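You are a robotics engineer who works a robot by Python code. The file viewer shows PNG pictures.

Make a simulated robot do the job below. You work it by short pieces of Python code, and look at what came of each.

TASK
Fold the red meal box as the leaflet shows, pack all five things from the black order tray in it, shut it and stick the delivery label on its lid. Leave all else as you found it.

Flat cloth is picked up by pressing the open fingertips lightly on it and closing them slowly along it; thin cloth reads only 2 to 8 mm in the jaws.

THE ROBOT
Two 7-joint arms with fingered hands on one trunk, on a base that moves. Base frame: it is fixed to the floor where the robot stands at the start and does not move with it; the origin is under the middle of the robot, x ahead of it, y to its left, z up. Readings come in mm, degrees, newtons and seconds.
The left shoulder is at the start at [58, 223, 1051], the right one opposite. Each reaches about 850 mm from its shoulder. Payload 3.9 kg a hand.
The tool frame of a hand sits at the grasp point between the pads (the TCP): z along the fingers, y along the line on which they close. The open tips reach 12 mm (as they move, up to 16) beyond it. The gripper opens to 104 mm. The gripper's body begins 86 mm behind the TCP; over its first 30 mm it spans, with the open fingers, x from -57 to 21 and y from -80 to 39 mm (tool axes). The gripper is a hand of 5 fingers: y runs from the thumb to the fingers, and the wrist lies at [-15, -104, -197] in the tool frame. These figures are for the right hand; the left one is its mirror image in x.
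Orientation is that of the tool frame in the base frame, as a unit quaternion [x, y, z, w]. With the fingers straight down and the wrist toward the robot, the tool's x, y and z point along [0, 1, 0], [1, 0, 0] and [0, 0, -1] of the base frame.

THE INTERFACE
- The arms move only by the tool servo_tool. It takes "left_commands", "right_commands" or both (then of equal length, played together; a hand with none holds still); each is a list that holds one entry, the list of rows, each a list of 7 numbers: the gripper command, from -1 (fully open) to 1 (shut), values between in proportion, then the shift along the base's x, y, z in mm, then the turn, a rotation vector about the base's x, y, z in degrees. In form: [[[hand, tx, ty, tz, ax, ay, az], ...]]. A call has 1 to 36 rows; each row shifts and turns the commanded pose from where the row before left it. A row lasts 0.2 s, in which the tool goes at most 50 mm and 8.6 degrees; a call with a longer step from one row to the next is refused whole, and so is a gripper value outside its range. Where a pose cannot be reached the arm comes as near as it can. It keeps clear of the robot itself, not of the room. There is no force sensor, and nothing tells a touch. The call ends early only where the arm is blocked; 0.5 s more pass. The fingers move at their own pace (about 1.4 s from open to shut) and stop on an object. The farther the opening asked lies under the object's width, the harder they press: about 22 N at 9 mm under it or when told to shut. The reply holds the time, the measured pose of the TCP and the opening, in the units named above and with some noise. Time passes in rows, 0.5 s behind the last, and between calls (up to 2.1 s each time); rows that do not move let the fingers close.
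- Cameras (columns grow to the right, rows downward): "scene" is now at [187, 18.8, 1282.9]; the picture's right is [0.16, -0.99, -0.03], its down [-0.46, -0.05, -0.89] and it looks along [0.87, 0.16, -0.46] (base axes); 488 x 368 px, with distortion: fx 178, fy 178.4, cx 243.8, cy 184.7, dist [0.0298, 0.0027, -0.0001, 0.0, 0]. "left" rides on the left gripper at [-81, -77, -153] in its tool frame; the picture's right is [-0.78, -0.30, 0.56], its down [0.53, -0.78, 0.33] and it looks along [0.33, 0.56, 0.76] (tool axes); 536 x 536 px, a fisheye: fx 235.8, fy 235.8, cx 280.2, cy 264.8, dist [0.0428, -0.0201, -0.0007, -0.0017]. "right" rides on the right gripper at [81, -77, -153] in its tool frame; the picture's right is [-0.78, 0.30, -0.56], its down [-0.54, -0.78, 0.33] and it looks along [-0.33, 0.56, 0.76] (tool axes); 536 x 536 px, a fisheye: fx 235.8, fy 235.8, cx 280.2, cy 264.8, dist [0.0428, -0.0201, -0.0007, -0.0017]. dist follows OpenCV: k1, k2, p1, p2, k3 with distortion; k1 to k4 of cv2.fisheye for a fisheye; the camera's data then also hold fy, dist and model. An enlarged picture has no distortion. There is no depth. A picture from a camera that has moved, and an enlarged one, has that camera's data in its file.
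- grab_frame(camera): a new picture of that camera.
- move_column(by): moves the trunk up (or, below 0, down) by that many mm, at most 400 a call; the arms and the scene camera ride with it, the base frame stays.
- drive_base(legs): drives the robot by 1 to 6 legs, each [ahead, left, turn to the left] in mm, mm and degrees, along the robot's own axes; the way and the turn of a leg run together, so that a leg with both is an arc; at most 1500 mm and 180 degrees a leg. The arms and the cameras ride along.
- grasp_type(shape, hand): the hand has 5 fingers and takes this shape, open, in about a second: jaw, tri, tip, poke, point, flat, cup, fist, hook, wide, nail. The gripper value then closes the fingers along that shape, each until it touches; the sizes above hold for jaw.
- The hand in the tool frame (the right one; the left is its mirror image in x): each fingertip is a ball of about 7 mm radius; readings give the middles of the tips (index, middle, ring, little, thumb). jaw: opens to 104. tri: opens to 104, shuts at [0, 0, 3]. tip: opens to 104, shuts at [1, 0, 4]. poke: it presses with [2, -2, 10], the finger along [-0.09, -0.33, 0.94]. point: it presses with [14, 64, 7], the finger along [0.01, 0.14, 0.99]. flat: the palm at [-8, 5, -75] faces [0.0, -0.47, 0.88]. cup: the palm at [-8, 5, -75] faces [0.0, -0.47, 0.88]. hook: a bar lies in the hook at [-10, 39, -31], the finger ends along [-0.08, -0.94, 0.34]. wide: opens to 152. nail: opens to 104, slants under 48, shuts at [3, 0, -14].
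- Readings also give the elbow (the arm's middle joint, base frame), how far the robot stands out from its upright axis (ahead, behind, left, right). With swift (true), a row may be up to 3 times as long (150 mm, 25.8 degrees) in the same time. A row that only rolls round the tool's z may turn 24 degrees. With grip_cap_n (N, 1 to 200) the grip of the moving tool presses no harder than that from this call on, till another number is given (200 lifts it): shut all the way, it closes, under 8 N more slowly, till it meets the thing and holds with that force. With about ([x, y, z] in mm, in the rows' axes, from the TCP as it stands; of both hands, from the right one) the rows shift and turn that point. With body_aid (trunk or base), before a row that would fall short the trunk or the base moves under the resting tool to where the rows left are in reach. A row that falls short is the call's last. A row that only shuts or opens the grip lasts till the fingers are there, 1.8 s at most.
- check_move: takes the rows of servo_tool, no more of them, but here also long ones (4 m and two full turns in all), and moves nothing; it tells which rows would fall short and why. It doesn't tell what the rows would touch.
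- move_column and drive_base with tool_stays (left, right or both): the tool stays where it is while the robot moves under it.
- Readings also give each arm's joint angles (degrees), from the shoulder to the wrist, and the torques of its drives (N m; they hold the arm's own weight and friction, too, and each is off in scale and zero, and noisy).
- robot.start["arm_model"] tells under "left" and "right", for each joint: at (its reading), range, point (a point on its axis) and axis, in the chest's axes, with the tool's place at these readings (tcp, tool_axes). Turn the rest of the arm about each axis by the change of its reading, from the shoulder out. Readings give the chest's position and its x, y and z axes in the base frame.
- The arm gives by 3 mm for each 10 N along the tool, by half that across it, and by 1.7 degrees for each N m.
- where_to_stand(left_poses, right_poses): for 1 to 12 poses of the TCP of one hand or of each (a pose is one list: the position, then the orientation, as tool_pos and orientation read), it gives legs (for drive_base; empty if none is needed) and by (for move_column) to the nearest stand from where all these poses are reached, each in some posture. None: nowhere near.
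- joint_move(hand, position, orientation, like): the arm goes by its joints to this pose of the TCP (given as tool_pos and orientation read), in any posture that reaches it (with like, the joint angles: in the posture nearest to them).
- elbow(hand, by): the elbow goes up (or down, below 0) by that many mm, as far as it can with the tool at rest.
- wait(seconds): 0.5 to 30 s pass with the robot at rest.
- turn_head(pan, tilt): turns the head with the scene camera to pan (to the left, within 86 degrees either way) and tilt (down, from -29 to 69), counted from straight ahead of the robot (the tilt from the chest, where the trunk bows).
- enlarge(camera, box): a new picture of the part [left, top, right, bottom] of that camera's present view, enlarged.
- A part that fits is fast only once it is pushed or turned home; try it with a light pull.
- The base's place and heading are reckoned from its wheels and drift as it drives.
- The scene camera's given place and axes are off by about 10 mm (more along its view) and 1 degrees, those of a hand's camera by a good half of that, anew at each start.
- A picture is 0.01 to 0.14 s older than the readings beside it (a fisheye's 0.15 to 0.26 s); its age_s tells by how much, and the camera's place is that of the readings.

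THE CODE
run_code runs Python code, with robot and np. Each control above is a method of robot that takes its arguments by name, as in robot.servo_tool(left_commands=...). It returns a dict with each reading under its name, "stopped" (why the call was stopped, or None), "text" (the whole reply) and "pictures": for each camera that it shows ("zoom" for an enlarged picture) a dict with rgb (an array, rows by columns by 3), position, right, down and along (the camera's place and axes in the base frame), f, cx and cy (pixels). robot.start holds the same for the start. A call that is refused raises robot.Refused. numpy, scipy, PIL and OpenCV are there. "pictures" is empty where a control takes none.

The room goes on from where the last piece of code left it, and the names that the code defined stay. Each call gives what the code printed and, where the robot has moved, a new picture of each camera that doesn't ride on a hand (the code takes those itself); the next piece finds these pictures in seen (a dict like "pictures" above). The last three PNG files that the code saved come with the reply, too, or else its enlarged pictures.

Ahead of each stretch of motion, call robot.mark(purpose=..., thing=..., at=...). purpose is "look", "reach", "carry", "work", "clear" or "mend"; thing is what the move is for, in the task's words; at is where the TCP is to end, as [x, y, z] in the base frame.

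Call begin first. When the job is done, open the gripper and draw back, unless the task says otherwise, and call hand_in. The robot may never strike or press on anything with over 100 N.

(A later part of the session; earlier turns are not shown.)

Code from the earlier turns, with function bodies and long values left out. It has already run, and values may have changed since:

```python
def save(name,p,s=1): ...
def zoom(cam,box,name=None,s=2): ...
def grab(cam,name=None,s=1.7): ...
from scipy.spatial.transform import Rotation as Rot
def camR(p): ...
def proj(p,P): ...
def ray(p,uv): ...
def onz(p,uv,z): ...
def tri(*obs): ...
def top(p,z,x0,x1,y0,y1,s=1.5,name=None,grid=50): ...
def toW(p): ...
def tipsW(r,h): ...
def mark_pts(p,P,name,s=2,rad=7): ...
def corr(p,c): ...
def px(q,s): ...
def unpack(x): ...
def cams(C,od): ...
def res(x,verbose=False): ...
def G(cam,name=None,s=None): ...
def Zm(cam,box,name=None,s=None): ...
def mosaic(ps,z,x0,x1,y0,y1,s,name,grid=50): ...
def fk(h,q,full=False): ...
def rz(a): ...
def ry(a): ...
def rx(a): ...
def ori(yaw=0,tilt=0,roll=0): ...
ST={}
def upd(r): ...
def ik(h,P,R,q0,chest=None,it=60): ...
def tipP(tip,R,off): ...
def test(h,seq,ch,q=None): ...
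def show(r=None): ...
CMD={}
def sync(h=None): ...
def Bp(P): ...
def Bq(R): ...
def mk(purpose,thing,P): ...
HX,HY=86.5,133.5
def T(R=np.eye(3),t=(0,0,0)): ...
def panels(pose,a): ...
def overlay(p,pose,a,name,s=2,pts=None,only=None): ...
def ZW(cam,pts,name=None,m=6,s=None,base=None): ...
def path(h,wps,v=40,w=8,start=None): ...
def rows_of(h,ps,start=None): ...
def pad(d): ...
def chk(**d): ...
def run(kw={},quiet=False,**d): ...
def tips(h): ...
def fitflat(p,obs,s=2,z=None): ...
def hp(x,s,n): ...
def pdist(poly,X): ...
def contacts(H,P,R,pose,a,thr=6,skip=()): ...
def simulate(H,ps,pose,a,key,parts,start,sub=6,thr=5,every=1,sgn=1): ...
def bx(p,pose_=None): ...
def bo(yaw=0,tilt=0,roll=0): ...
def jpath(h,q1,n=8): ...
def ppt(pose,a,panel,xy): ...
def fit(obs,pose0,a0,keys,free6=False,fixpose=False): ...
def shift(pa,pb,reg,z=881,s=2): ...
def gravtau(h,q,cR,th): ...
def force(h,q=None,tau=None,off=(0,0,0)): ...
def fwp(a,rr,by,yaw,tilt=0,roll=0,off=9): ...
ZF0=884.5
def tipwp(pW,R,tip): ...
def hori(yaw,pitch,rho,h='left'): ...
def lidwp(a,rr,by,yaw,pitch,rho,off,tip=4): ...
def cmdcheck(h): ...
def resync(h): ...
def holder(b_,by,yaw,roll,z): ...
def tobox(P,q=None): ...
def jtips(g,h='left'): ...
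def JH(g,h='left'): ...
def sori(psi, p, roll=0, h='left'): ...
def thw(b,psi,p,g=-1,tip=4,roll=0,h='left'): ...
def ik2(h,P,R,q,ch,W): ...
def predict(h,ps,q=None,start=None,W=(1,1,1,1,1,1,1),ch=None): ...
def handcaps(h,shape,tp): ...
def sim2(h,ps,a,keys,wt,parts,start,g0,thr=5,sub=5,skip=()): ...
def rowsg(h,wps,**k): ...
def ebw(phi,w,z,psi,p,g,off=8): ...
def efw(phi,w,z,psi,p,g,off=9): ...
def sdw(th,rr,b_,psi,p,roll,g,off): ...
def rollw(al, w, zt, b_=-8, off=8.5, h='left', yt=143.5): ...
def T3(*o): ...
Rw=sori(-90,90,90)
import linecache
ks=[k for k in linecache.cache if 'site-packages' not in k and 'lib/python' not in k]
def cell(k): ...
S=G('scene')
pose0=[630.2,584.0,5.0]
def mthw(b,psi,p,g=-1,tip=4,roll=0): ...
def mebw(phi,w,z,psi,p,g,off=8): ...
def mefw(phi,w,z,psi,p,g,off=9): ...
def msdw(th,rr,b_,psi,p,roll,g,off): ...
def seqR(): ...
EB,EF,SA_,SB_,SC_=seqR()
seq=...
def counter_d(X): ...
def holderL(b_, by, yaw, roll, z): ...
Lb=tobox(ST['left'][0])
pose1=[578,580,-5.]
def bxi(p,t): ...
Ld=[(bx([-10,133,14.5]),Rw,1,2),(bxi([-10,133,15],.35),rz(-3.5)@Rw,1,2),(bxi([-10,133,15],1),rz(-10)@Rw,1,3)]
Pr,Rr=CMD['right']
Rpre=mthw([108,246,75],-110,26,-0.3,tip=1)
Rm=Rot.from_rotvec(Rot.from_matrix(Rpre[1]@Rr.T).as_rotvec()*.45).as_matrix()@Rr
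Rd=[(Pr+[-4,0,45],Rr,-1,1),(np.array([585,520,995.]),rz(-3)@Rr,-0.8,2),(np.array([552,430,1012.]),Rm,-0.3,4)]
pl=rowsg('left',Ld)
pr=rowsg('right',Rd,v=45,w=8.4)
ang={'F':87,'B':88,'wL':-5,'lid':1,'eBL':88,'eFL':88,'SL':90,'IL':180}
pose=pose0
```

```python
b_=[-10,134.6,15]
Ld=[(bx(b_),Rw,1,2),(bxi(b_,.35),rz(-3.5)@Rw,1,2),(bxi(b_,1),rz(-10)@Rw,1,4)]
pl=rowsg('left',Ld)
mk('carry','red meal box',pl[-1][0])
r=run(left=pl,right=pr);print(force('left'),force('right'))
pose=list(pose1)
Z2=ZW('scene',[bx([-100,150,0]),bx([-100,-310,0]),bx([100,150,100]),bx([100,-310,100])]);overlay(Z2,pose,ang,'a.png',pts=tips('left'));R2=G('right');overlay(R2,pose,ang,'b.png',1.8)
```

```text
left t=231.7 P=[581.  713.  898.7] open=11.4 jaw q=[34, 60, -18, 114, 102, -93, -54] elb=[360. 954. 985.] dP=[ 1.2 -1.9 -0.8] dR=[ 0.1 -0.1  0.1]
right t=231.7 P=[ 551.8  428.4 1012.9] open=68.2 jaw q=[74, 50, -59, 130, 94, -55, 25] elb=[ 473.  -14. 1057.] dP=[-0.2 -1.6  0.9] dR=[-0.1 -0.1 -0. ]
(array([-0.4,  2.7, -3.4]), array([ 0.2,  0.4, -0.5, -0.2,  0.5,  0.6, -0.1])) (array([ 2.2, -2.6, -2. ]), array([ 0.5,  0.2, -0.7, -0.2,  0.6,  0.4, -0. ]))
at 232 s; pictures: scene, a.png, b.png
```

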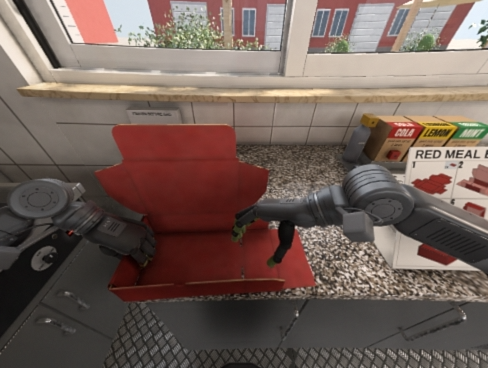

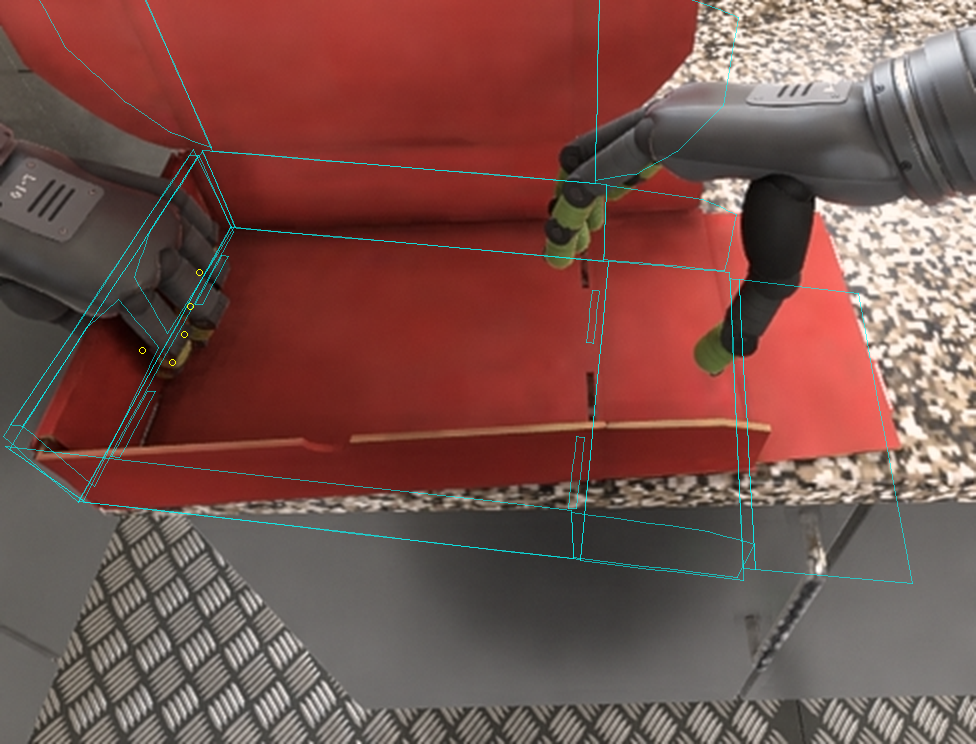

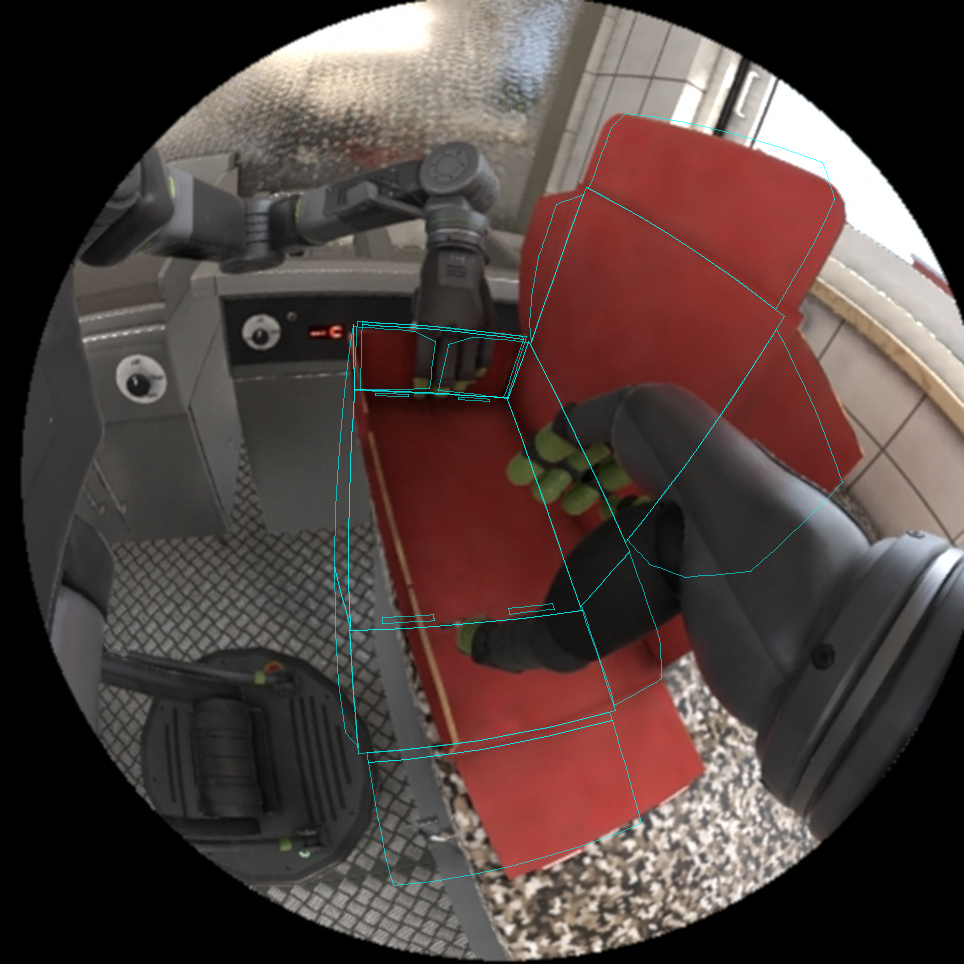

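```python
obs=[(Z2,2,(902,447),'IR',(78,-80)),(Z2,2,(817,213),'IR',(78,80)),(Z2,2,(38,459),'F',(81,-130)),(Z2,2,(606,424),'F',(81,130)),(Z2,2,(586,288),'floor',(28,-127)),(Z2,2,(590,373),'floor',(-28,-127)),
(R2,1.8,(510,878),'IR',(78,-80)),(R2,1.8,(704,774),'IR',(78,80))]
for o in obs: print(o[3:],np.round(onz(o[0],px(o[2],o[1]),ZF0 if o[3]!='F' else ZF0+79.5),1))
pf,af=fit(obs,[603,578,5.],ang,['F'])
print(np.round(tips('right')),np.round(tips('left')),np.round(ST['right'][1],2))
```

```text
('IR', (78, -80)) [536.2 274.5 884.5]
('IR', (78, 80)) [695.5 288.1 884.5]
('F', (81, -130)) [494.4 700.9 964. ]
('F', (81, 130)) [513.1 443.3 964. ]
('floor', (28, -127)) [632.6 454.6 884.5]
('floor', (-28, -127)) [575.9 451.2 884.5]
('IR', (78, -80)) [537.9 275.2 884.5]
('IR', (78, 80)) [694.4 284.4 884.5]
pose [595.1 579.2   4.1] {'F': 86.1, 'B': 88.0, 'wL': -5.0, 'lid': 1.0, 'eBL': 88.0, 'eFL': 88.0, 'SL': 90.0, 'IL': 180.0} res [0.4 1.9 1.9 0.3 0.5 0.7 1.4 2.3]
[[ 569.  465. 1021.]
 [ 581.  458. 1013.]
 [ 595.  451. 1011.]
 [ 611.  441. 1015.]
 [ 528.  395. 1001.]] [[573. 698. 895.]
 [591. 698. 896.]
 [607. 700. 900.]
 [623. 697. 911.]
 [579. 717. 898.]] [[-0.8  0.5 -0.2]
 [ 0.4  0.8  0.4]
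 [ 0.4  0.2 -0.9]]
at 232 s; pictures: none, as the robot has not moved
```

```python
pose=[595.1,579.2,4.1];ang['F']=86
piv=np.array([584,708.])
def rotpose(d,q=pose):
    c=piv+rz(d)[:2,:2]@(np.array(q[:2])-piv);return [c[0],c[1],q[2]+d]
A=[mthw([45,235,112],-105,42,-0.3,tip=1),mthw([92,246,66],-106,27,-0.3,tip=1),mthw([112,226,46],-107,23,-0.3,tip=1),mthw([108,192,42],-108,22,-0.3,tip=1)]
pA=rowsg('right',A,v=36,w=8)
for P,R,g in pA: print(np.round(P),contacts(JH(g,'right'),P,R,pose,ang,14))
p0=list(pose);Bw=[]
for d in(-3,-6,-9):
    pose=rotpose(d,p0);Bw.append(mthw([97.5,190,42],-108+d*.25,22,-0.3,tip=1))
pose=p0;print(rotpose(-9,p0))
pAB=rowsg('right',A+Bw,v=36,w=8)
def leaf_d(X):
    # distance to the leaflet's left edge/face
    a=np.array([578,66,885.]);b=np.array([742,68,1144.]);t=np.clip((X-a)@(b-a)/((b-a)@(b-a)),0,1)[:,None];Q=a+(b-a)*t;Q[:,1]=np.minimum(X[:,1],Q[:,1]);return np.linalg.norm(X-Q,axis=1)
for q,e,pts in predict('right',pAB):
    fa=np.linspace(pts[3],pts[5],12);print(np.round(q),round(e,1),np.round(pts[3]),np.round(pts[5]),round(leaf_d(fa).min()),round(counter_d(fa).min()))
chk(right=pAB)
```

```text
[ 563.  415. 1011.] []
[ 574.  400. 1010.] []
[ 584.  384. 1010.] []
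[ 595.  369. 1009.] []
[ 606.  354. 1008.] []
[ 617.  339. 1007.] []
[641. 333. 985.] []
[666. 328. 962.] []
[685. 348. 942.] []
[679. 381. 938.] [('eBR', 'idx', 9.1), ('eBR', 'mid', 12.0)]
[np.float64(574.8145814834244), np.float64(579.0493191693997), -4.9]
[ 72.  54. -58. 130.  95. -53.  28.] 0.1 [ 455.  -27. 1055.] [ 560.  240. 1151.] 180 188
[ 70.  57. -57. 129.  95. -51.  32.] 0.1 [ 438.  -40. 1056.] [ 563.  222. 1145.] 182 196
[ 69.  61. -57. 129.  96. -49.  35.] 0.1 [ 422.  -50. 1058.] [ 565.  204. 1140.] 181 206
[ 68.  64. -56. 128.  96. -47.  40.] 0.1 [ 407.  -60. 1062.] [ 567.  187. 1135.] 177 213
[ 67.  66. -56. 128.  97. -46.  44.] 0.1 [ 393.  -67. 1066.] [ 568.  171. 1131.] 171 219
[ 66.  69. -56. 127.  97. -45.  49.] 0.1 [ 381.  -73. 1070.] [ 569.  157. 1128.] 164 223
[ 59.  67. -56. 119. 108. -39.  35.] 0.0 [ 381.  -69. 1051.] [ 600.  137. 1084.] 112 189
[ 52.  63. -53. 110. 121. -39.  20.] 0.0 [ 386.  -59. 1023.] [ 630.  121. 1038.] 66 150
[ 50.  56. -53. 103. 123. -39.  15.] 0.0 [406. -37. 996.] [ 655.  135. 1005.] 52 119
[ 51.  53. -55. 104. 120. -36.  19.] 0.0 [418. -25. 988.] [653. 167. 998.] 69 112
[ 49.  58. -57. 112. 117. -30.  23.] 0.0 [396. -43. 998.] [617. 165. 998.] 86 117
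[ 48.  62. -58. 117. 114. -25.  26.] 0.0 [ 381.  -55. 1009.] [591. 163. 998.] 100 117
[ 47.  66. -60. 123. 109. -20.  32.] 0.0 [ 367.  -66. 1021.] [565. 162. 998.] 115 117
every row is in reach
right fingertips at the last pose, as now bent (base frame): [[558.0, 517.0, 941.0], [560.0, 511.0, 926.0], [565.0, 503.0, 913.0], [574.0, 489.0, 904.0], [486.0, 476.0, 937.0]]
at 232 s; pictures: scene
```

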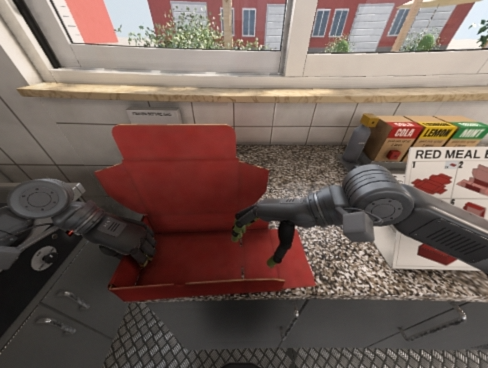

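```python
A=[mthw([45,228,112],-97,42,-0.3,tip=1),mthw([90,240,68],-95,28,-0.3,tip=1),mthw([111,222,47],-95,24,-0.3,tip=1),mthw([108,190,42],-97,22,-0.3,tip=1)]
pA=rowsg('right',A,v=36,w=8)
H=lambda g:JH(g,'right')
for P,R,g in rowsg('right',A,v=15,w=8): print(np.round(P),contacts(H(g),P,R,pose,ang,14))
p0=list(pose);Bw=[]
for d in(-3,-6,-9):
    pose=rotpose(d,p0);Bw.append(mthw([98,190,42],-97+d*1.0,22,-0.3,tip=1))
pose=p0
pAB=rowsg('right',A+Bw,v=36,w=8)
for q,e,pts in predict('right',pAB):
    fa=np.linspace(pts[3],pts[5],12);print(np.round(q),round(e,1),np.round(pts[3]),np.round(pts[5]),round(leaf_d(fa).min()),round(counter_d(fa).min()))
```

```text
[ 561.  419. 1011.] []
[ 570.  408. 1011.] []
[ 579.  396. 1010.] []
[ 588.  385. 1009.] []
[ 597.  374. 1009.] []
[ 606.  363. 1008.] []
[ 615.  352. 1007.] []
[625. 350. 999.] []
[634. 348. 990.] []
[643. 346. 981.] []
[652. 344. 973.] []
[661. 342. 964.] []
[668. 348. 957.] []
[675. 354. 950.] [('eBR', 'idx', 11.0)]
[681. 360. 943.] [('eBR', 'idx', 13.7)]
[680. 370. 941.] [('eBR', 'idx', 12.3), ('eBR', 'mid', 13.9)]
[678. 380. 940.] [('eBR', 'idx', 11.3), ('eBR', 'mid', 13.0)]
[676. 390. 938.] [('eBR', 'idx', 10.3), ('eBR', 'mid', 12.0)]
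[ 72.  53. -58. 131.  93. -53.  30.] 0.0 [ 457.  -26. 1055.] [ 556.  244. 1151.] 181 187
[ 71.  56. -58. 131.  91. -51.  35.] 0.0 [ 442.  -37. 1056.] [ 555.  230. 1146.] 185 194
[ 70.  59. -58. 132.  90. -49.  41.] 0.0 [ 428.  -46. 1058.] [ 553.  217. 1141.] 188 202
[ 68.  62. -57. 132.  88. -47.  48.] 0.0 [ 415.  -55. 1060.] [ 550.  205. 1137.] 190 210
[ 67.  64. -57. 132.  85. -46.  54.] 0.0 [ 403.  -62. 1063.] [ 548.  195. 1133.] 190 217
[ 66.  67. -57. 133.  83. -45.  62.] 0.0 [ 392.  -68. 1066.] [ 545.  186. 1130.] 190 221
[ 66.  69. -56. 133.  80. -44.  69.] 0.0 [ 382.  -72. 1068.] [ 543.  178. 1128.] 190 225
[ 59.  69. -58. 127.  84. -34.  62.] 0.0 [ 375.  -73. 1056.] [ 565.  161. 1086.] 150 196
[ 54.  67. -58. 120.  95. -26.  49.] 0.0 [ 374.  -69. 1039.] [ 587.  146. 1043.] 111 161
[ 51.  61. -59. 115.  98. -23.  44.] 0.0 [ 391.  -52. 1013.] [ 608.  160. 1010.] 93 129
[ 51.  57. -60. 114.  96. -22.  45.] 0.1 [406. -39. 999.] [610. 185. 998.] 99 117
[ 49.  61. -61. 119.  94. -19.  48.] 0.2 [ 387.  -52. 1008.] [584. 178. 998.] 112 117
[ 48.  64. -61. 123.  93. -17.  49.] 0.1 [ 375.  -61. 1015.] [567. 173. 998.] 120 117
[ 46.  67. -61. 126.  91. -16.  50.] 0.1 [ 363.  -68. 1023.] [550. 169. 998.] 129 117
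at 232 s; pictures: none, as the robot has not moved
```

```python
mk('reach','red meal box',A[-1][0])
r=run(right=pA,quiet=True)
if not r['stopped']:
    mk('carry','red meal box',Bw[-1][0])
    r=run(right=rowsg('right',Bw,v=20))
print(force('left'),force('right'))
pose=[float(v) for v in rotpose(-9,p0)]
Z2=ZW('scene',[bx([-100,150,0]),bx([-100,-310,0]),bx([100,150,100]),bx([100,-310,100])]);overlay(Z2,pose,ang,'a.png',pts=tips('right'));R2=G('right');overlay(R2,pose,ang,'b.png',1.8)
```

```text
left t=236.8 P=[580.9 713.  899. ] open=10.6 jaw q=[34, 59, -18, 114, 103, -93, -55] elb=[356. 952. 983.] dP=[ 1.1 -1.9 -0.5] dR=[ 0.2 -0.3 -0.2]
right t=236.8 P=[616.5 372.  938.5] open=66.9 jaw q=[46, 68, -61, 126, 92, -15, 50] elb=[ 361.  -67. 1028.] dP=[ 0.5 -2.1  0.4] dR=[-0.1 -0.  -0.2]
(array([ 1.6,  1.6, -3.3]), array([ 0.2,  0.2, -0.3, -0.4,  0.5,  0.2,  0.1])) (array([-0.4, -5.9, -2.3]), array([ 0.5,  0.1, -0.6, -0. ,  0.3,  0.2, -0.1]))
at 237 s; pictures: scene, a.png, b.png
```

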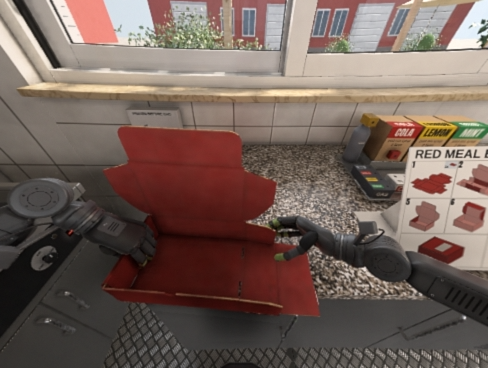

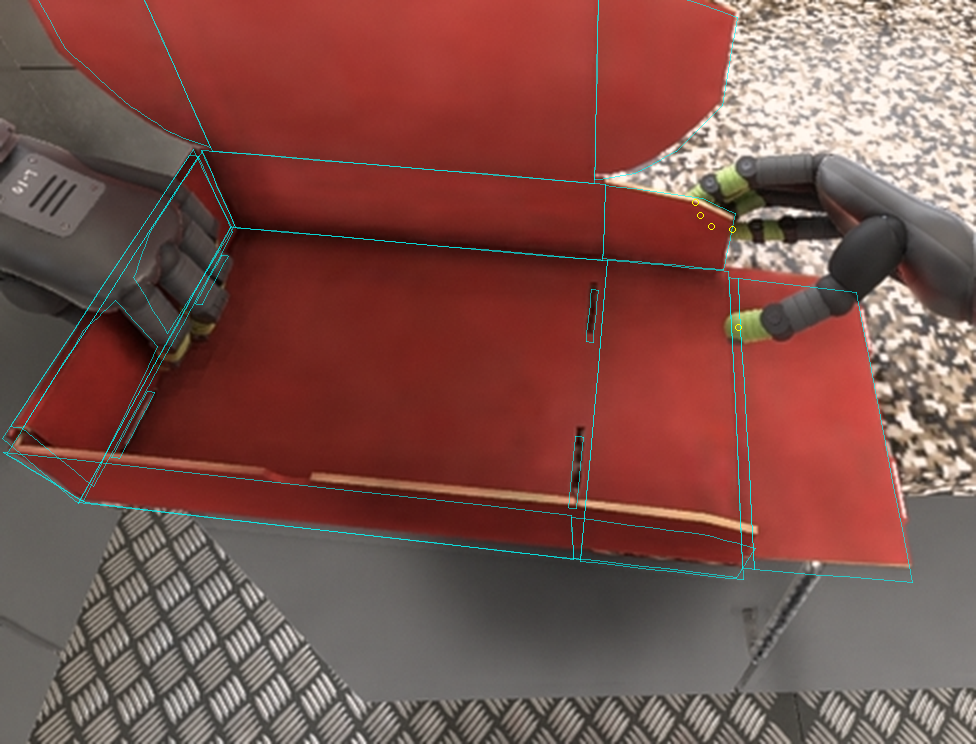

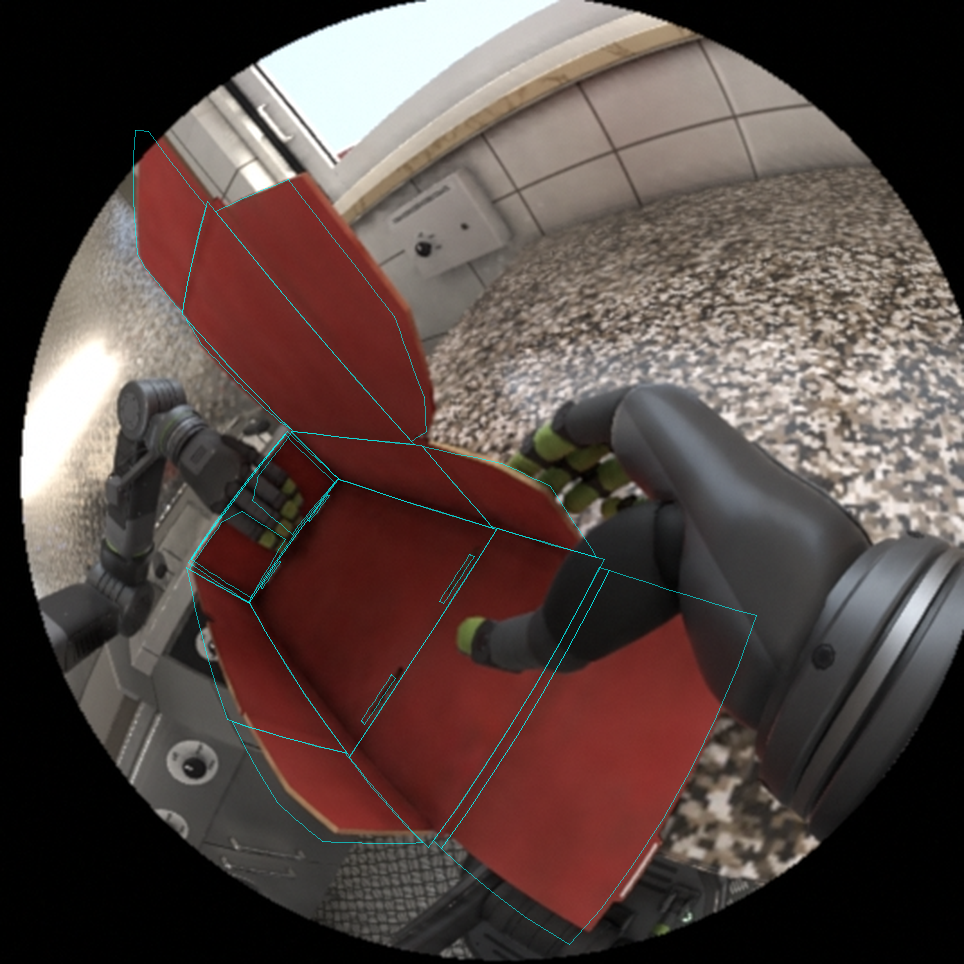

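```python
obs=[(Z2,2,(910,565),'IR',(78,-80)),(Z2,2,(13,443),'F',(81,-130)),(Z2,2,(581,427),'floor',(-28,-127)),(Z2,2,(594,283),'floor',(64,-127)),
(R2,1.8,(589,931),'IR',(78,-80)),(R2,1.8,(402,668),'floor',(-28,-127)),(R2,1.8,(495,528),'floor',(86.5,-133.5))]
pf,af=fit(obs,pose,ang,['F']);pose=[float(v) for v in pf]
print(np.round(tobox(tips('left')),1),np.round(tobox(ST['left'][0]),1))
Rw=sori(-90,90,90)
g=0.25;tp=jtips(g)
up=tipP(bx([4,113,100]),Rw,tp[1])
mk('clear','red meal box',up)
ps=path('left',[(None,None,g,2),(bx([-8,129,55]),Rw,g,1),(bx([-8,133,98]),Rw,g,1)])
r=run(left=ps);print(np.round(tobox(tips('left')),1))
z4=ZW('right',[bx([-90,125,0]),bx([90,125,0]),bx([-90,125,85]),bx([90,125,85])],'z4.png')
z5=ZW('scene',[bx([-90,125,0]),bx([90,125,0]),bx([-90,135,85]),bx([90,135,85])],'z5.png')
z6=ZW('left',[bx([-90,125,0]),bx([60,125,0]),bx([-90,135,85]),bx([60,135,85])],'z6.png')
```

```text
pose [576.7 579.2  -3.5] {'F': 89.7, 'B': 88.0, 'wL': -5.0, 'lid': 1.0, 'eBL': 88.0, 'eFL': 88.0, 'SL': 90.0, 'IL': 180.0} res [1.7 0.  0.6 0.4 1.8 3.  4.2]
[[-10.6 120.1  11.7]
 [  6.3 119.6  11.4]
 [ 23.1 120.1  15.9]
 [ 37.9 119.7  26.3]
 [ -2.4 138.9  13. ]] [ -4.1 133.9  14.5]
left t=239.6 P=[577.4 710.4 982.7] open=39.7 jaw q=[47, 59, -18, 115, 110, -101, -44] elb=[ 384.  952. 1010.] dP=[ 0.5 -2.   0.2] dR=[ 0.1 -0.1 -0.1]
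right t=239.6 P=[616.5 371.9 938.4] open=67.8 jaw q=[46, 68, -61, 126, 92, -15, 50] elb=[ 361.  -67. 1028.] dP=[ 0.5 -2.2  0.3] dR=[-0.1 -0.  -0.2]
[[-12.6 105.1  94.5]
 [  3.7 103.9  94.7]
 [ 20.1 103.4  96.5]
 [ 35.  101.8 110.7]
 [ -7.4 157.1  94.9]]
at 240 s; pictures: scene, z4.png, z5.png, z6.png
```

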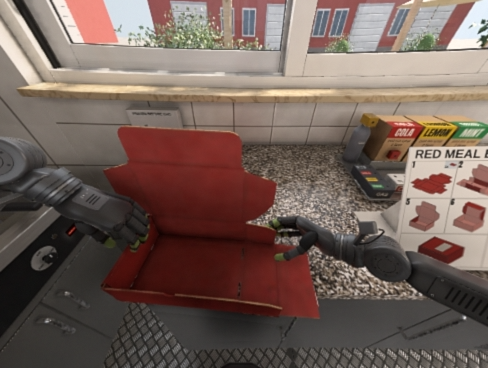

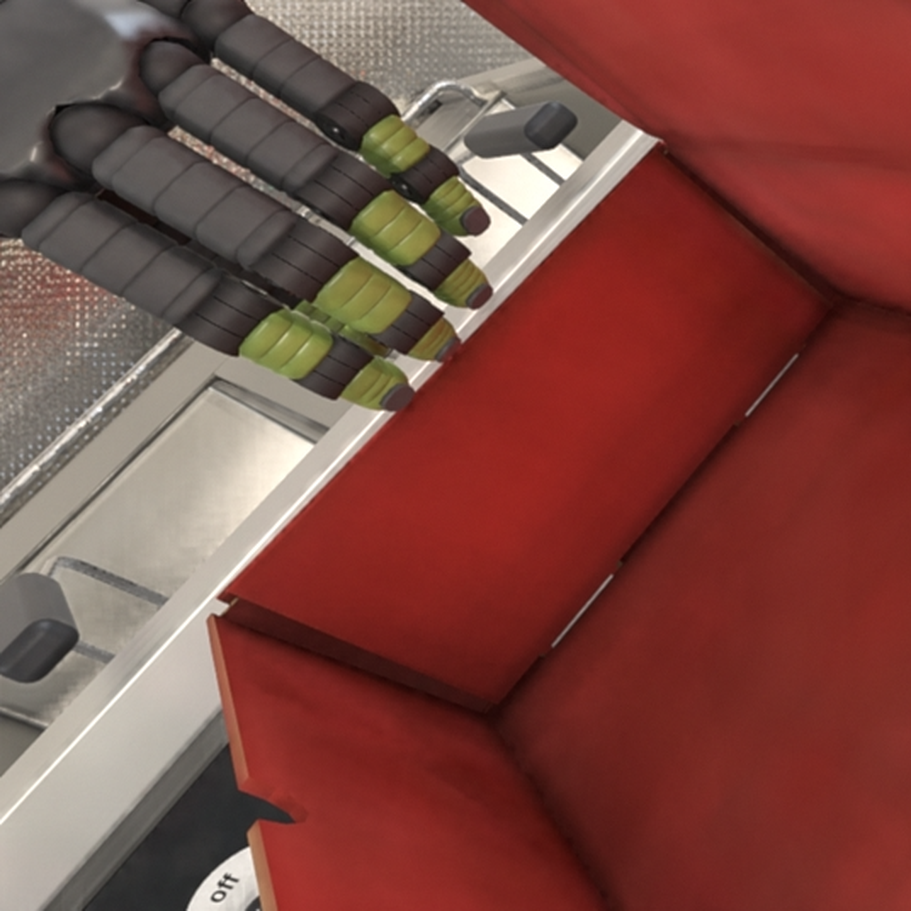

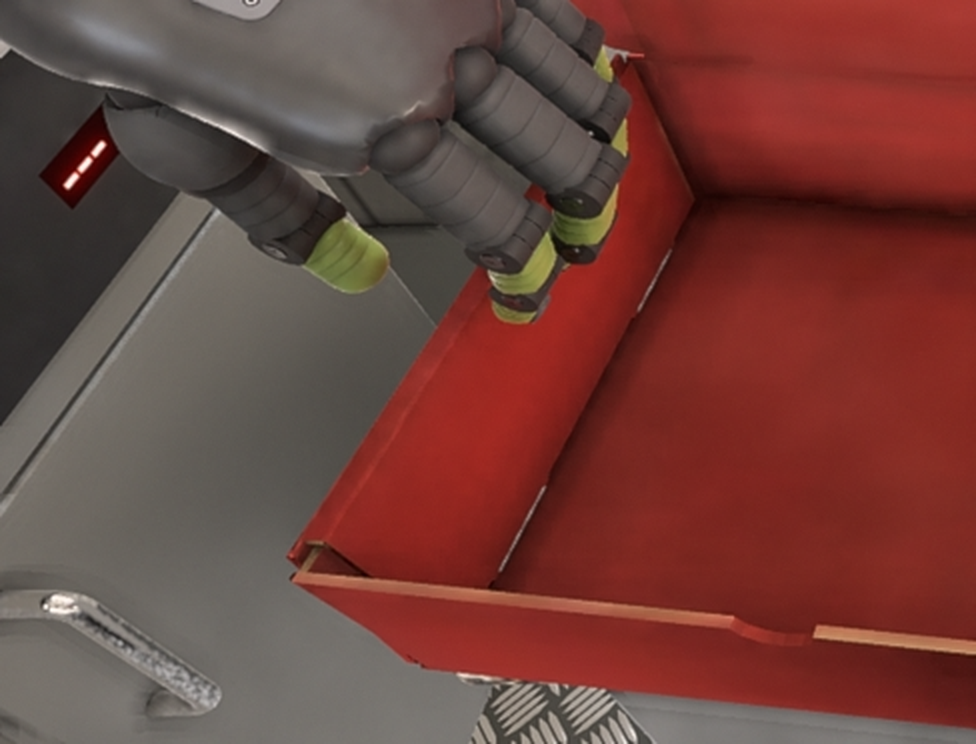

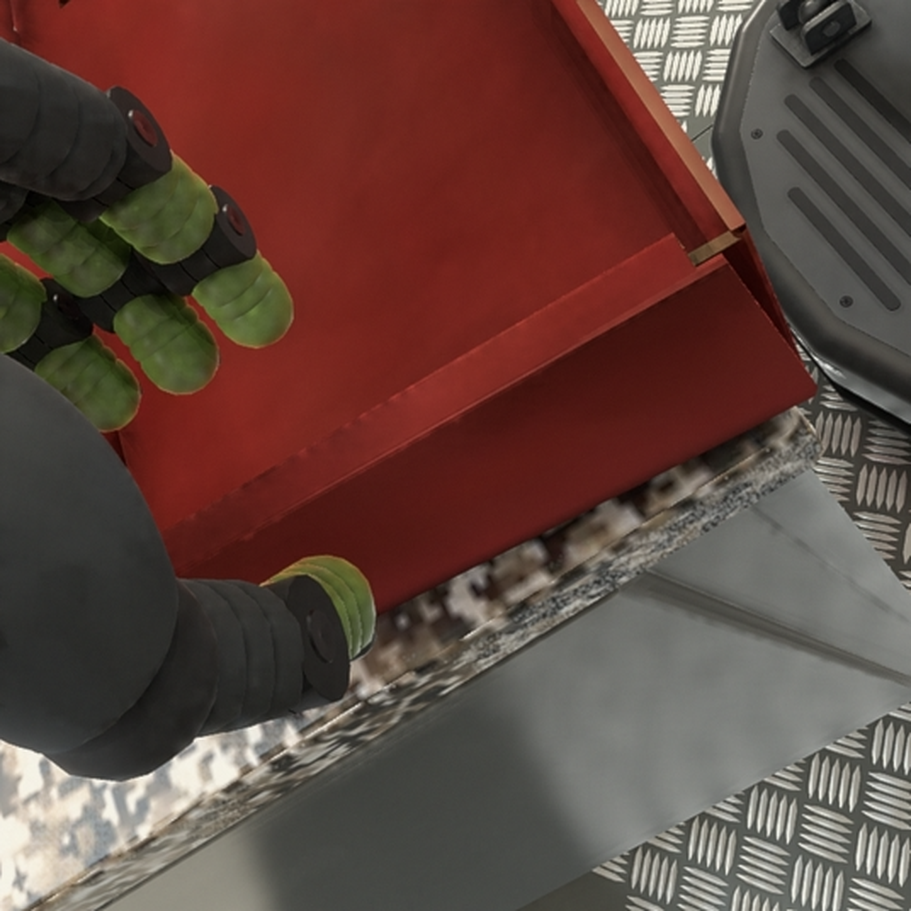

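```python
print('ridge front',T3((z6,1.7,(672,233)),(z5,2,(326,543)),(z4,1.7,(231,597))))
print('ridge back',T3((z5,2,(632,57)),(z4,1.7,(663,143))))
print('outer',T3((z6,1.7,(696,267)),(z5,2,(307,541))))
za=ZW('right',[bx([-70,125,0]),bx([-20,125,0]),bx([-70,125,25]),bx([-20,110,0])],'z4.png')
zb=ZW('scene',[bx([-95,120,65]),bx([-70,140,90]),bx([-95,140,90]),bx([-70,120,65])],'z5.png',m=8)
```

```text
ridge front (array([-79.1, 127.9,  78.2]), [2.0, 1.7, 1.8])
ridge back (array([ 92.2, 128.3,  77.5]), [0.3, 0.3])
outer (array([-78.5, 134.5,  78.9]), [1.0, 1.0])
at 240 s; pictures: z4.png, z5.png
```

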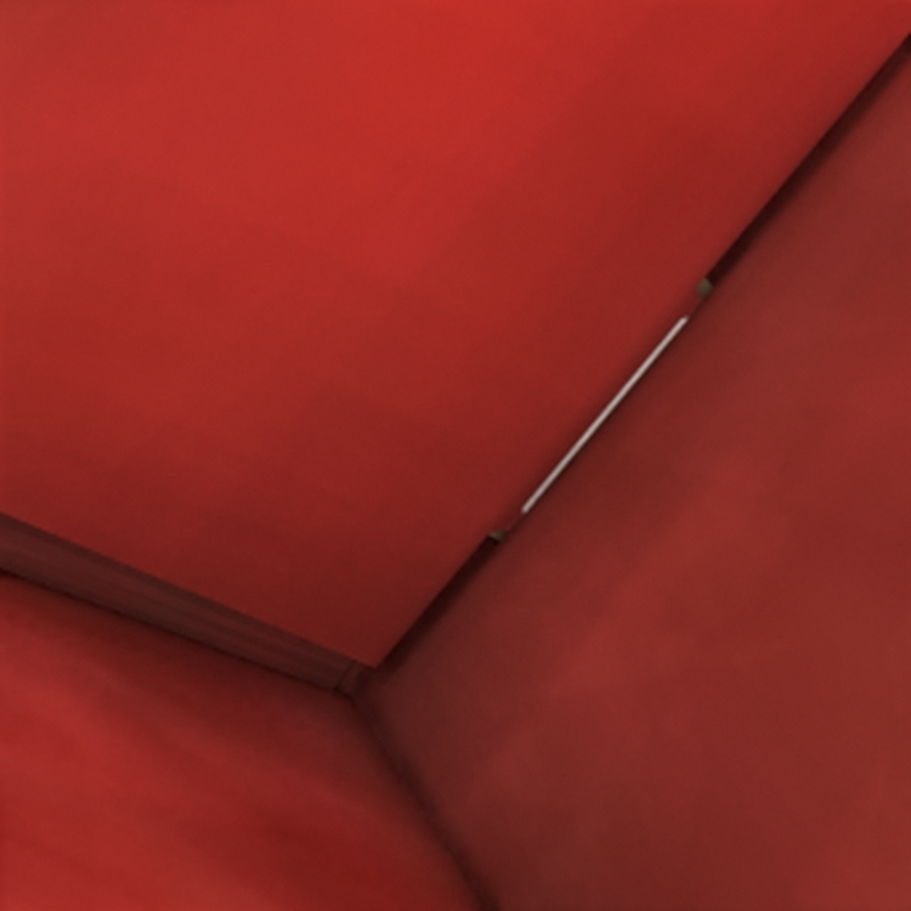

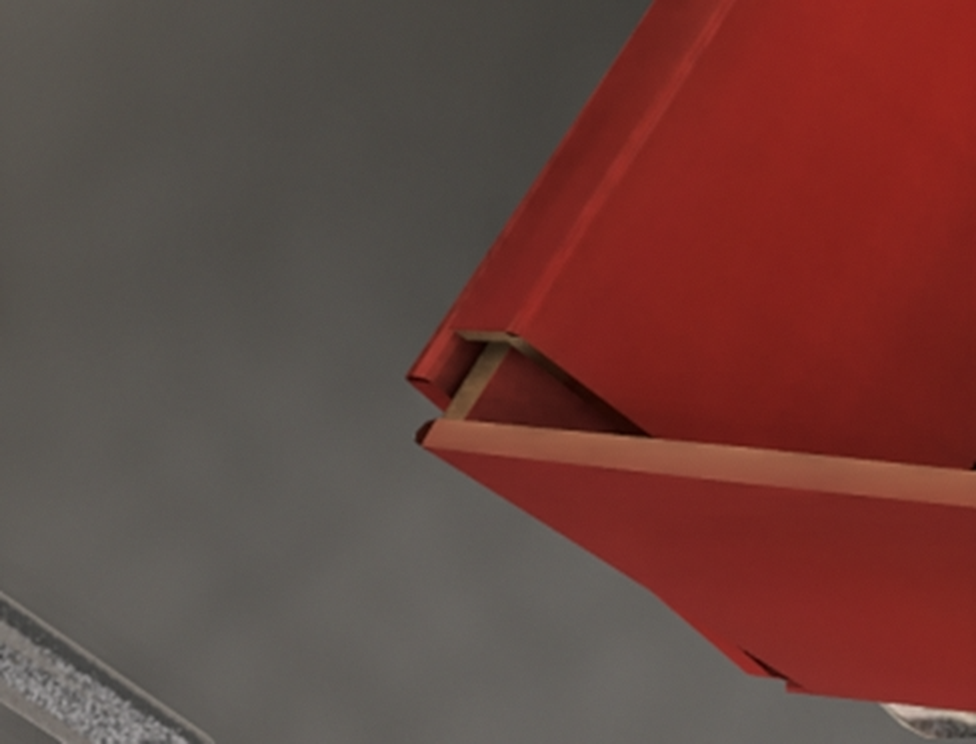

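```python
tpm=np.array(ST['r']['left_fingertips'])[1];g=0.25
mk('work','red meal box',tipP(bx([6,130,79]),Rw,tpm))
ps=path('left',[(tipP(bx([6,131,93]),Rw,tpm),Rw,g,1),(tipP(bx([6,131,79]),Rw,tpm),Rw,g,2),(None,None,g,1)])
r=run(left=ps);print(np.round(tobox(tips('left')),1),force('left'))
za=ZW('right',[bx([-70,125,0]),bx([-20,125,0]),bx([-70,125,25]),bx([-20,110,0])],'z4.png')
zb=ZW('scene',[bx([-90,125,0]),bx([90,125,0]),bx([-90,135,85]),bx([90,135,85])],'z5.png')
HL=holderL(-6,46,-86,5,912)
seq=[(CMD['left'][0]+[0,0,22],Rw,0.1),(holderL(-6,62,-86,5,985)[0],HL[1],-0.5),(HL[0],HL[1],-1)]
ps=rowsg('left',seq,v=40)
for P,R,g in ps: print(np.round(tobox(P)),contacts(JH(g),P,R,pose,ang,12))
pr_=predict('left',ps);q=pr_[-1][0];print(np.round(q),np.round(pr_[-1][2][3]))
qr=ST['r']['right_joint angles']
for t in np.linspace(0,1,21)[1:]:
    ch=(ST['chest'][0]+np.array([-45,265,0])*t,ST['chest'][1])
    q,e,pts=ik2('left',HL[0],HL[1],q,ch,[1]*7);qr,e2,pts2=ik2('right',*CMD['right'],qr,ch,[1]*7)
    if round(t*20)%4==0: print(np.round(q),round(e,1),np.round(pts[3]),'|',np.round(qr),round(e2,1),np.round(pts2[3]))
print(r['stands out'],r['robot x, y, heading'])
```

```text
left t=240.8 P=[580.9 735.8 974.8] open=39.5 jaw q=[44, 62, -15, 112, 111, -100, -50] elb=[ 374.  961. 1010.] dP=[-0.5 -1.5  7.8] dR=[-1.  -0.2 -0.1]
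right t=240.8 P=[614.8 371.7 938. ] open=67.8 jaw q=[46, 67, -62, 126, 91, -15, 50] elb=[ 364.  -69. 1025.] dP=[-1.2 -2.5 -0.1] dR=[ 0.  -0.1 -0.2]
[[-11.3 130.6  87.4]
 [  5.3 130.   86.4]
 [ 22.1 128.9  89.2]
 [ 36.9 127.5 103.5]
 [ -5.4 182.6  86.6]] (array([  0.5,   3.3, -22.5]), array([ 0.3,  0.4, -0.6,  0.1,  0.2,  0.5, -0.1]))
[ -5. 158. 104.] [('spL', 'mid', 10.7), ('IL', 'mid', 10.7), ('spL', 'idx', 10.9), ('IL', 'idx', 10.9), ('SL', 'mid', 11.6), ('SL', 'idx', 11.7)]
[ -5. 126. 104.] []
[ -4.  94. 104.] [('SL', 'thumb', 10.2), ('spL', 'thumb', 10.2), ('IL', 'thumb', 11.6)]
[ -4.  62. 103.] []
[-4. 54. 67.] []
[-4. 46. 30.] []
[ 40.  52. -26. 126.  92. -87. -36.] [391. 926. 966.]
[ 46.  43. -33. 125.  85. -88. -28.] 0.0 [423. 941. 952.] | [ 36.  72. -49. 121. 122. -22.  19.] 0.0 [ 320.  -26. 1031.]
[ 51.  34. -39. 122.  79. -89. -23.] 0.0 [449. 952. 944.] | [ 27.  75. -38. 115. 138. -30.   3.] 0.0 [ 290.   20. 1042.]
[ 55.  25. -45. 118.  73. -89. -19.] 0.0 [468. 960. 942.] | [ 22.  78. -31. 107. 148. -38.  -7.] 0.0 [ 269.   68. 1053.]
[ 58.  17. -49. 112.  68. -88. -17.] 0.0 [480. 967. 945.] | [ 20.  79. -29.  98. 154. -47. -12.] 0.0 [ 257.  120. 1059.]
[ 60.   9. -53. 104.  64. -86. -16.] 0.0 [486. 974. 952.] | [ 22.  78. -28.  87. 154. -58. -15.] 0.0 [ 252.  174. 1055.]
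[466.0, 398.0, 586.0, 593.0] [121.7, 487.0, 12.3]
at 241 s; pictures: scene, z4.png, z5.png
```

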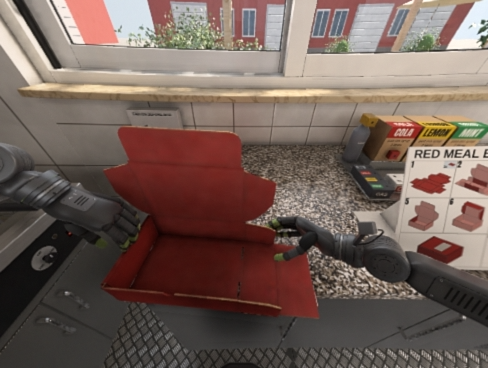

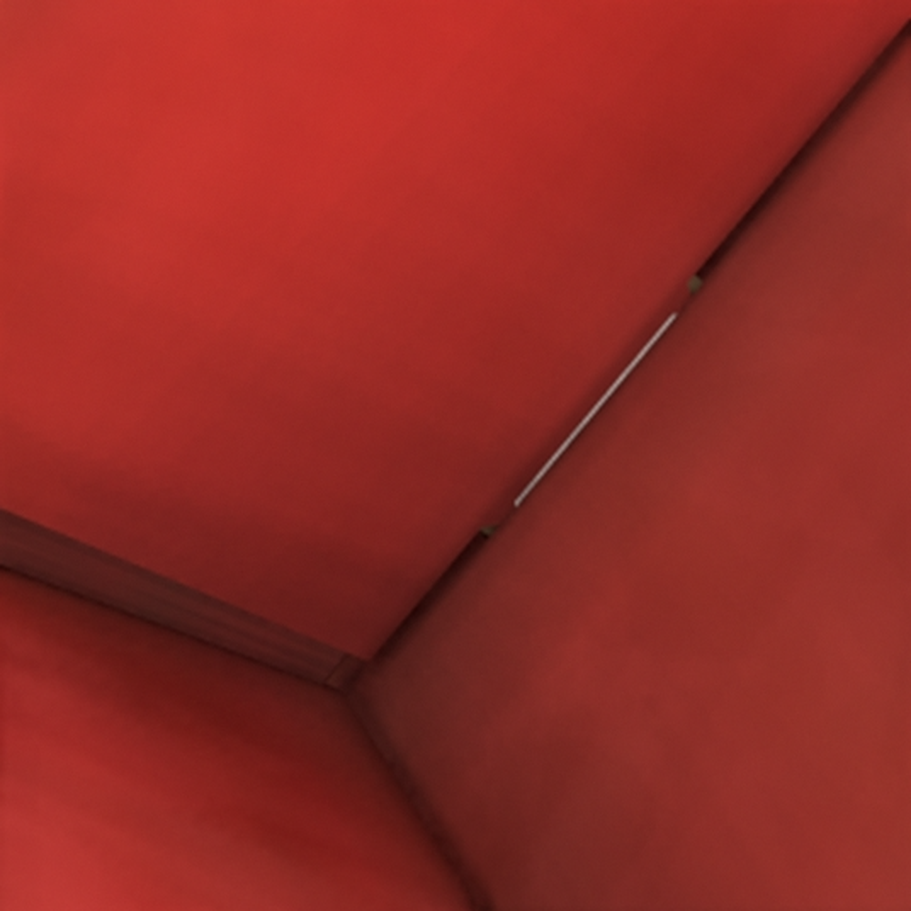

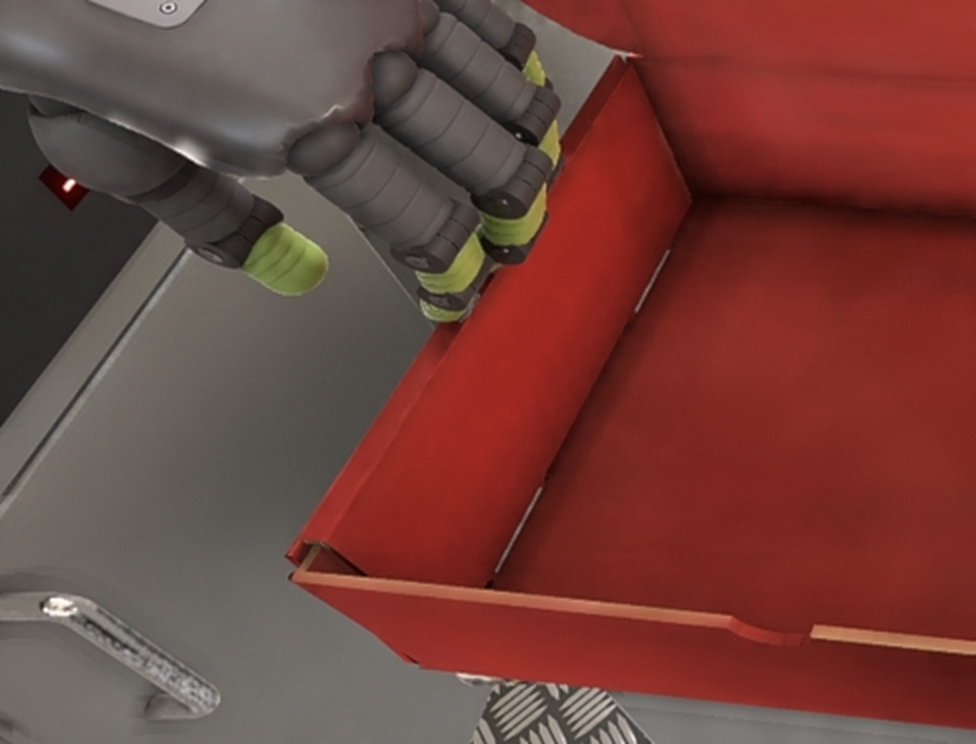

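```python
mk('reach','red meal box',HL[0])
r=run(left=ps)
EB,EF,SA_,SB_,SC_=seqR()
allw=EB[2:]+EF+SA_+SB_+SC_
pall=rowsg('right',allw,v=40)
for d in ([-30,180,0],[-45,220,0],[-45,265,0]):
    qr=ST['r']['right_joint angles']
    for t in np.linspace(0,1,11)[1:]:
        ch=(ST['chest'][0]+np.array(d)*t,ST['chest'][1]);qr,e2,pts2=ik2('right',*CMD['right'],qr,ch,[1]*7)
    out=predict('right',pall,q=qr,ch=ch);Q=np.array([o[0] for o in out])
    print(d,'err',round(max(o[1] for o in out),1),np.round(Q.min(0)),np.round(Q.max(0)),'clear',round(min(counter_d(np.linspace(o[2][3],o[2][5],10)).min() for o in out)),round(min(leaf_d(np.linspace(o[2][3],o[2][5],10)).min() for o in out)))
```

```text
left t=243.2 P=[575.5 626.9 917.1] open=101.7 jaw q=[41, 53, -26, 126, 93, -86, -35] elb=[391. 932. 971.] dP=[-0.4  1.8  2.2] dR=[0.2 0.1 0. ]
right t=243.2 P=[614.9 372.7 937.7] open=67.5 jaw q=[46, 67, -62, 126, 91, -15, 50] elb=[ 364.  -69. 1025.] dP=[-1.1 -1.5 -0.4] dR=[-0.1 -0.  -0.2]
[-30, 180, 0] err 0.2 [-66.  11. -75. 103.  75. -81. -76.] [ 51.  86.  54. 144. 163.   4.  35.] clear 63 128
[-45, 220, 0] err 0.2 [-66.  20. -36.  94.  92. -81. -81.] [ 47.  85.  58. 137. 164.  -2.  27.] clear 69 128
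[-45, 265, 0] err 0.2 [-65.  25. -32.  86. 104. -84. -84.] [ 44.  84.  60. 129. 163. -16.   7.] clear 73 128
at 243 s; pictures: scene
```

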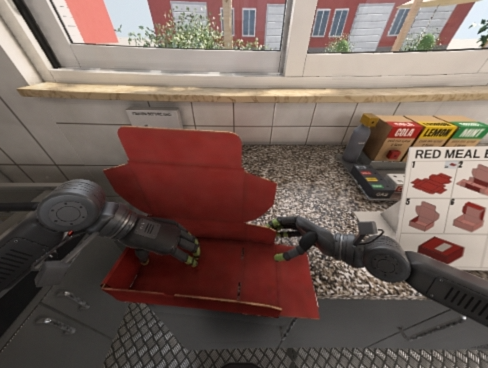

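```python
mk('reach','red meal box',CMD['right'][0])
r=robot.elbow(hand='left',by=70);upd(r);show()
r=robot.drive_base(legs=[[-45,230,0]],tool_stays='both');upd(r);show();print(r['robot x, y, heading'],r['stands out'],ST['chest'][0])
print(cmdcheck('left'),cmdcheck('right'))
Z2=ZW('scene',[bx([-100,150,0]),bx([-100,-310,0]),bx([100,150,100]),bx([100,-310,100])]);overlay(Z2,pose,ang,'a.png',pts=tips('right'));R2=G('right');overlay(R2,pose,ang,'b.png',1.8);L2=G('left');overlay(L2,pose,ang,'c.png',1.8)
```

```text
left t=244.3 P=[575.7 627.2 917.1] open=101.7 jaw q=[58, 65, -49, 126, 99, -71, -37] elb=[ 389.  965. 1043.] dP=[-0.2  2.   2.2] dR=[0.3 0.1 0. ]
right t=244.3 P=[615.  372.9 937.6] open=67.5 jaw q=[46, 67, -62, 126, 91, -15, 50] elb=[ 364.  -69. 1025.] dP=[-1.1 -1.3 -0.5] dR=[-0.  -0.1 -0.2]
left t=249.6 P=[574.5 625.  915.5] open=101.7 jaw q=[71, 22, -65, 109, 76, -74, -12] elb=[ 497. 1009. 1011.] dP=[-1.5 -0.2  0.6] dR=[0.3 0.1 0.1]
right t=249.6 P=[615.8 371.3 936.2] open=67.5 jaw q=[21, 78, -28, 94, 153, -51, -13] elb=[ 251.  137. 1056.] dP=[-0.3 -2.9 -1.9] dR=[ 0.  -0.  -0.1]
[27.5, 700.4, 12.6] [513.0, 397.0, 396.0, 605.0] [ 171.2  676.9 1127.8]
[-1.8  1.   0.1] [-1.2 -0.6 -0.7]
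at 250 s; pictures: scene, a.png, b.png, c.png
```

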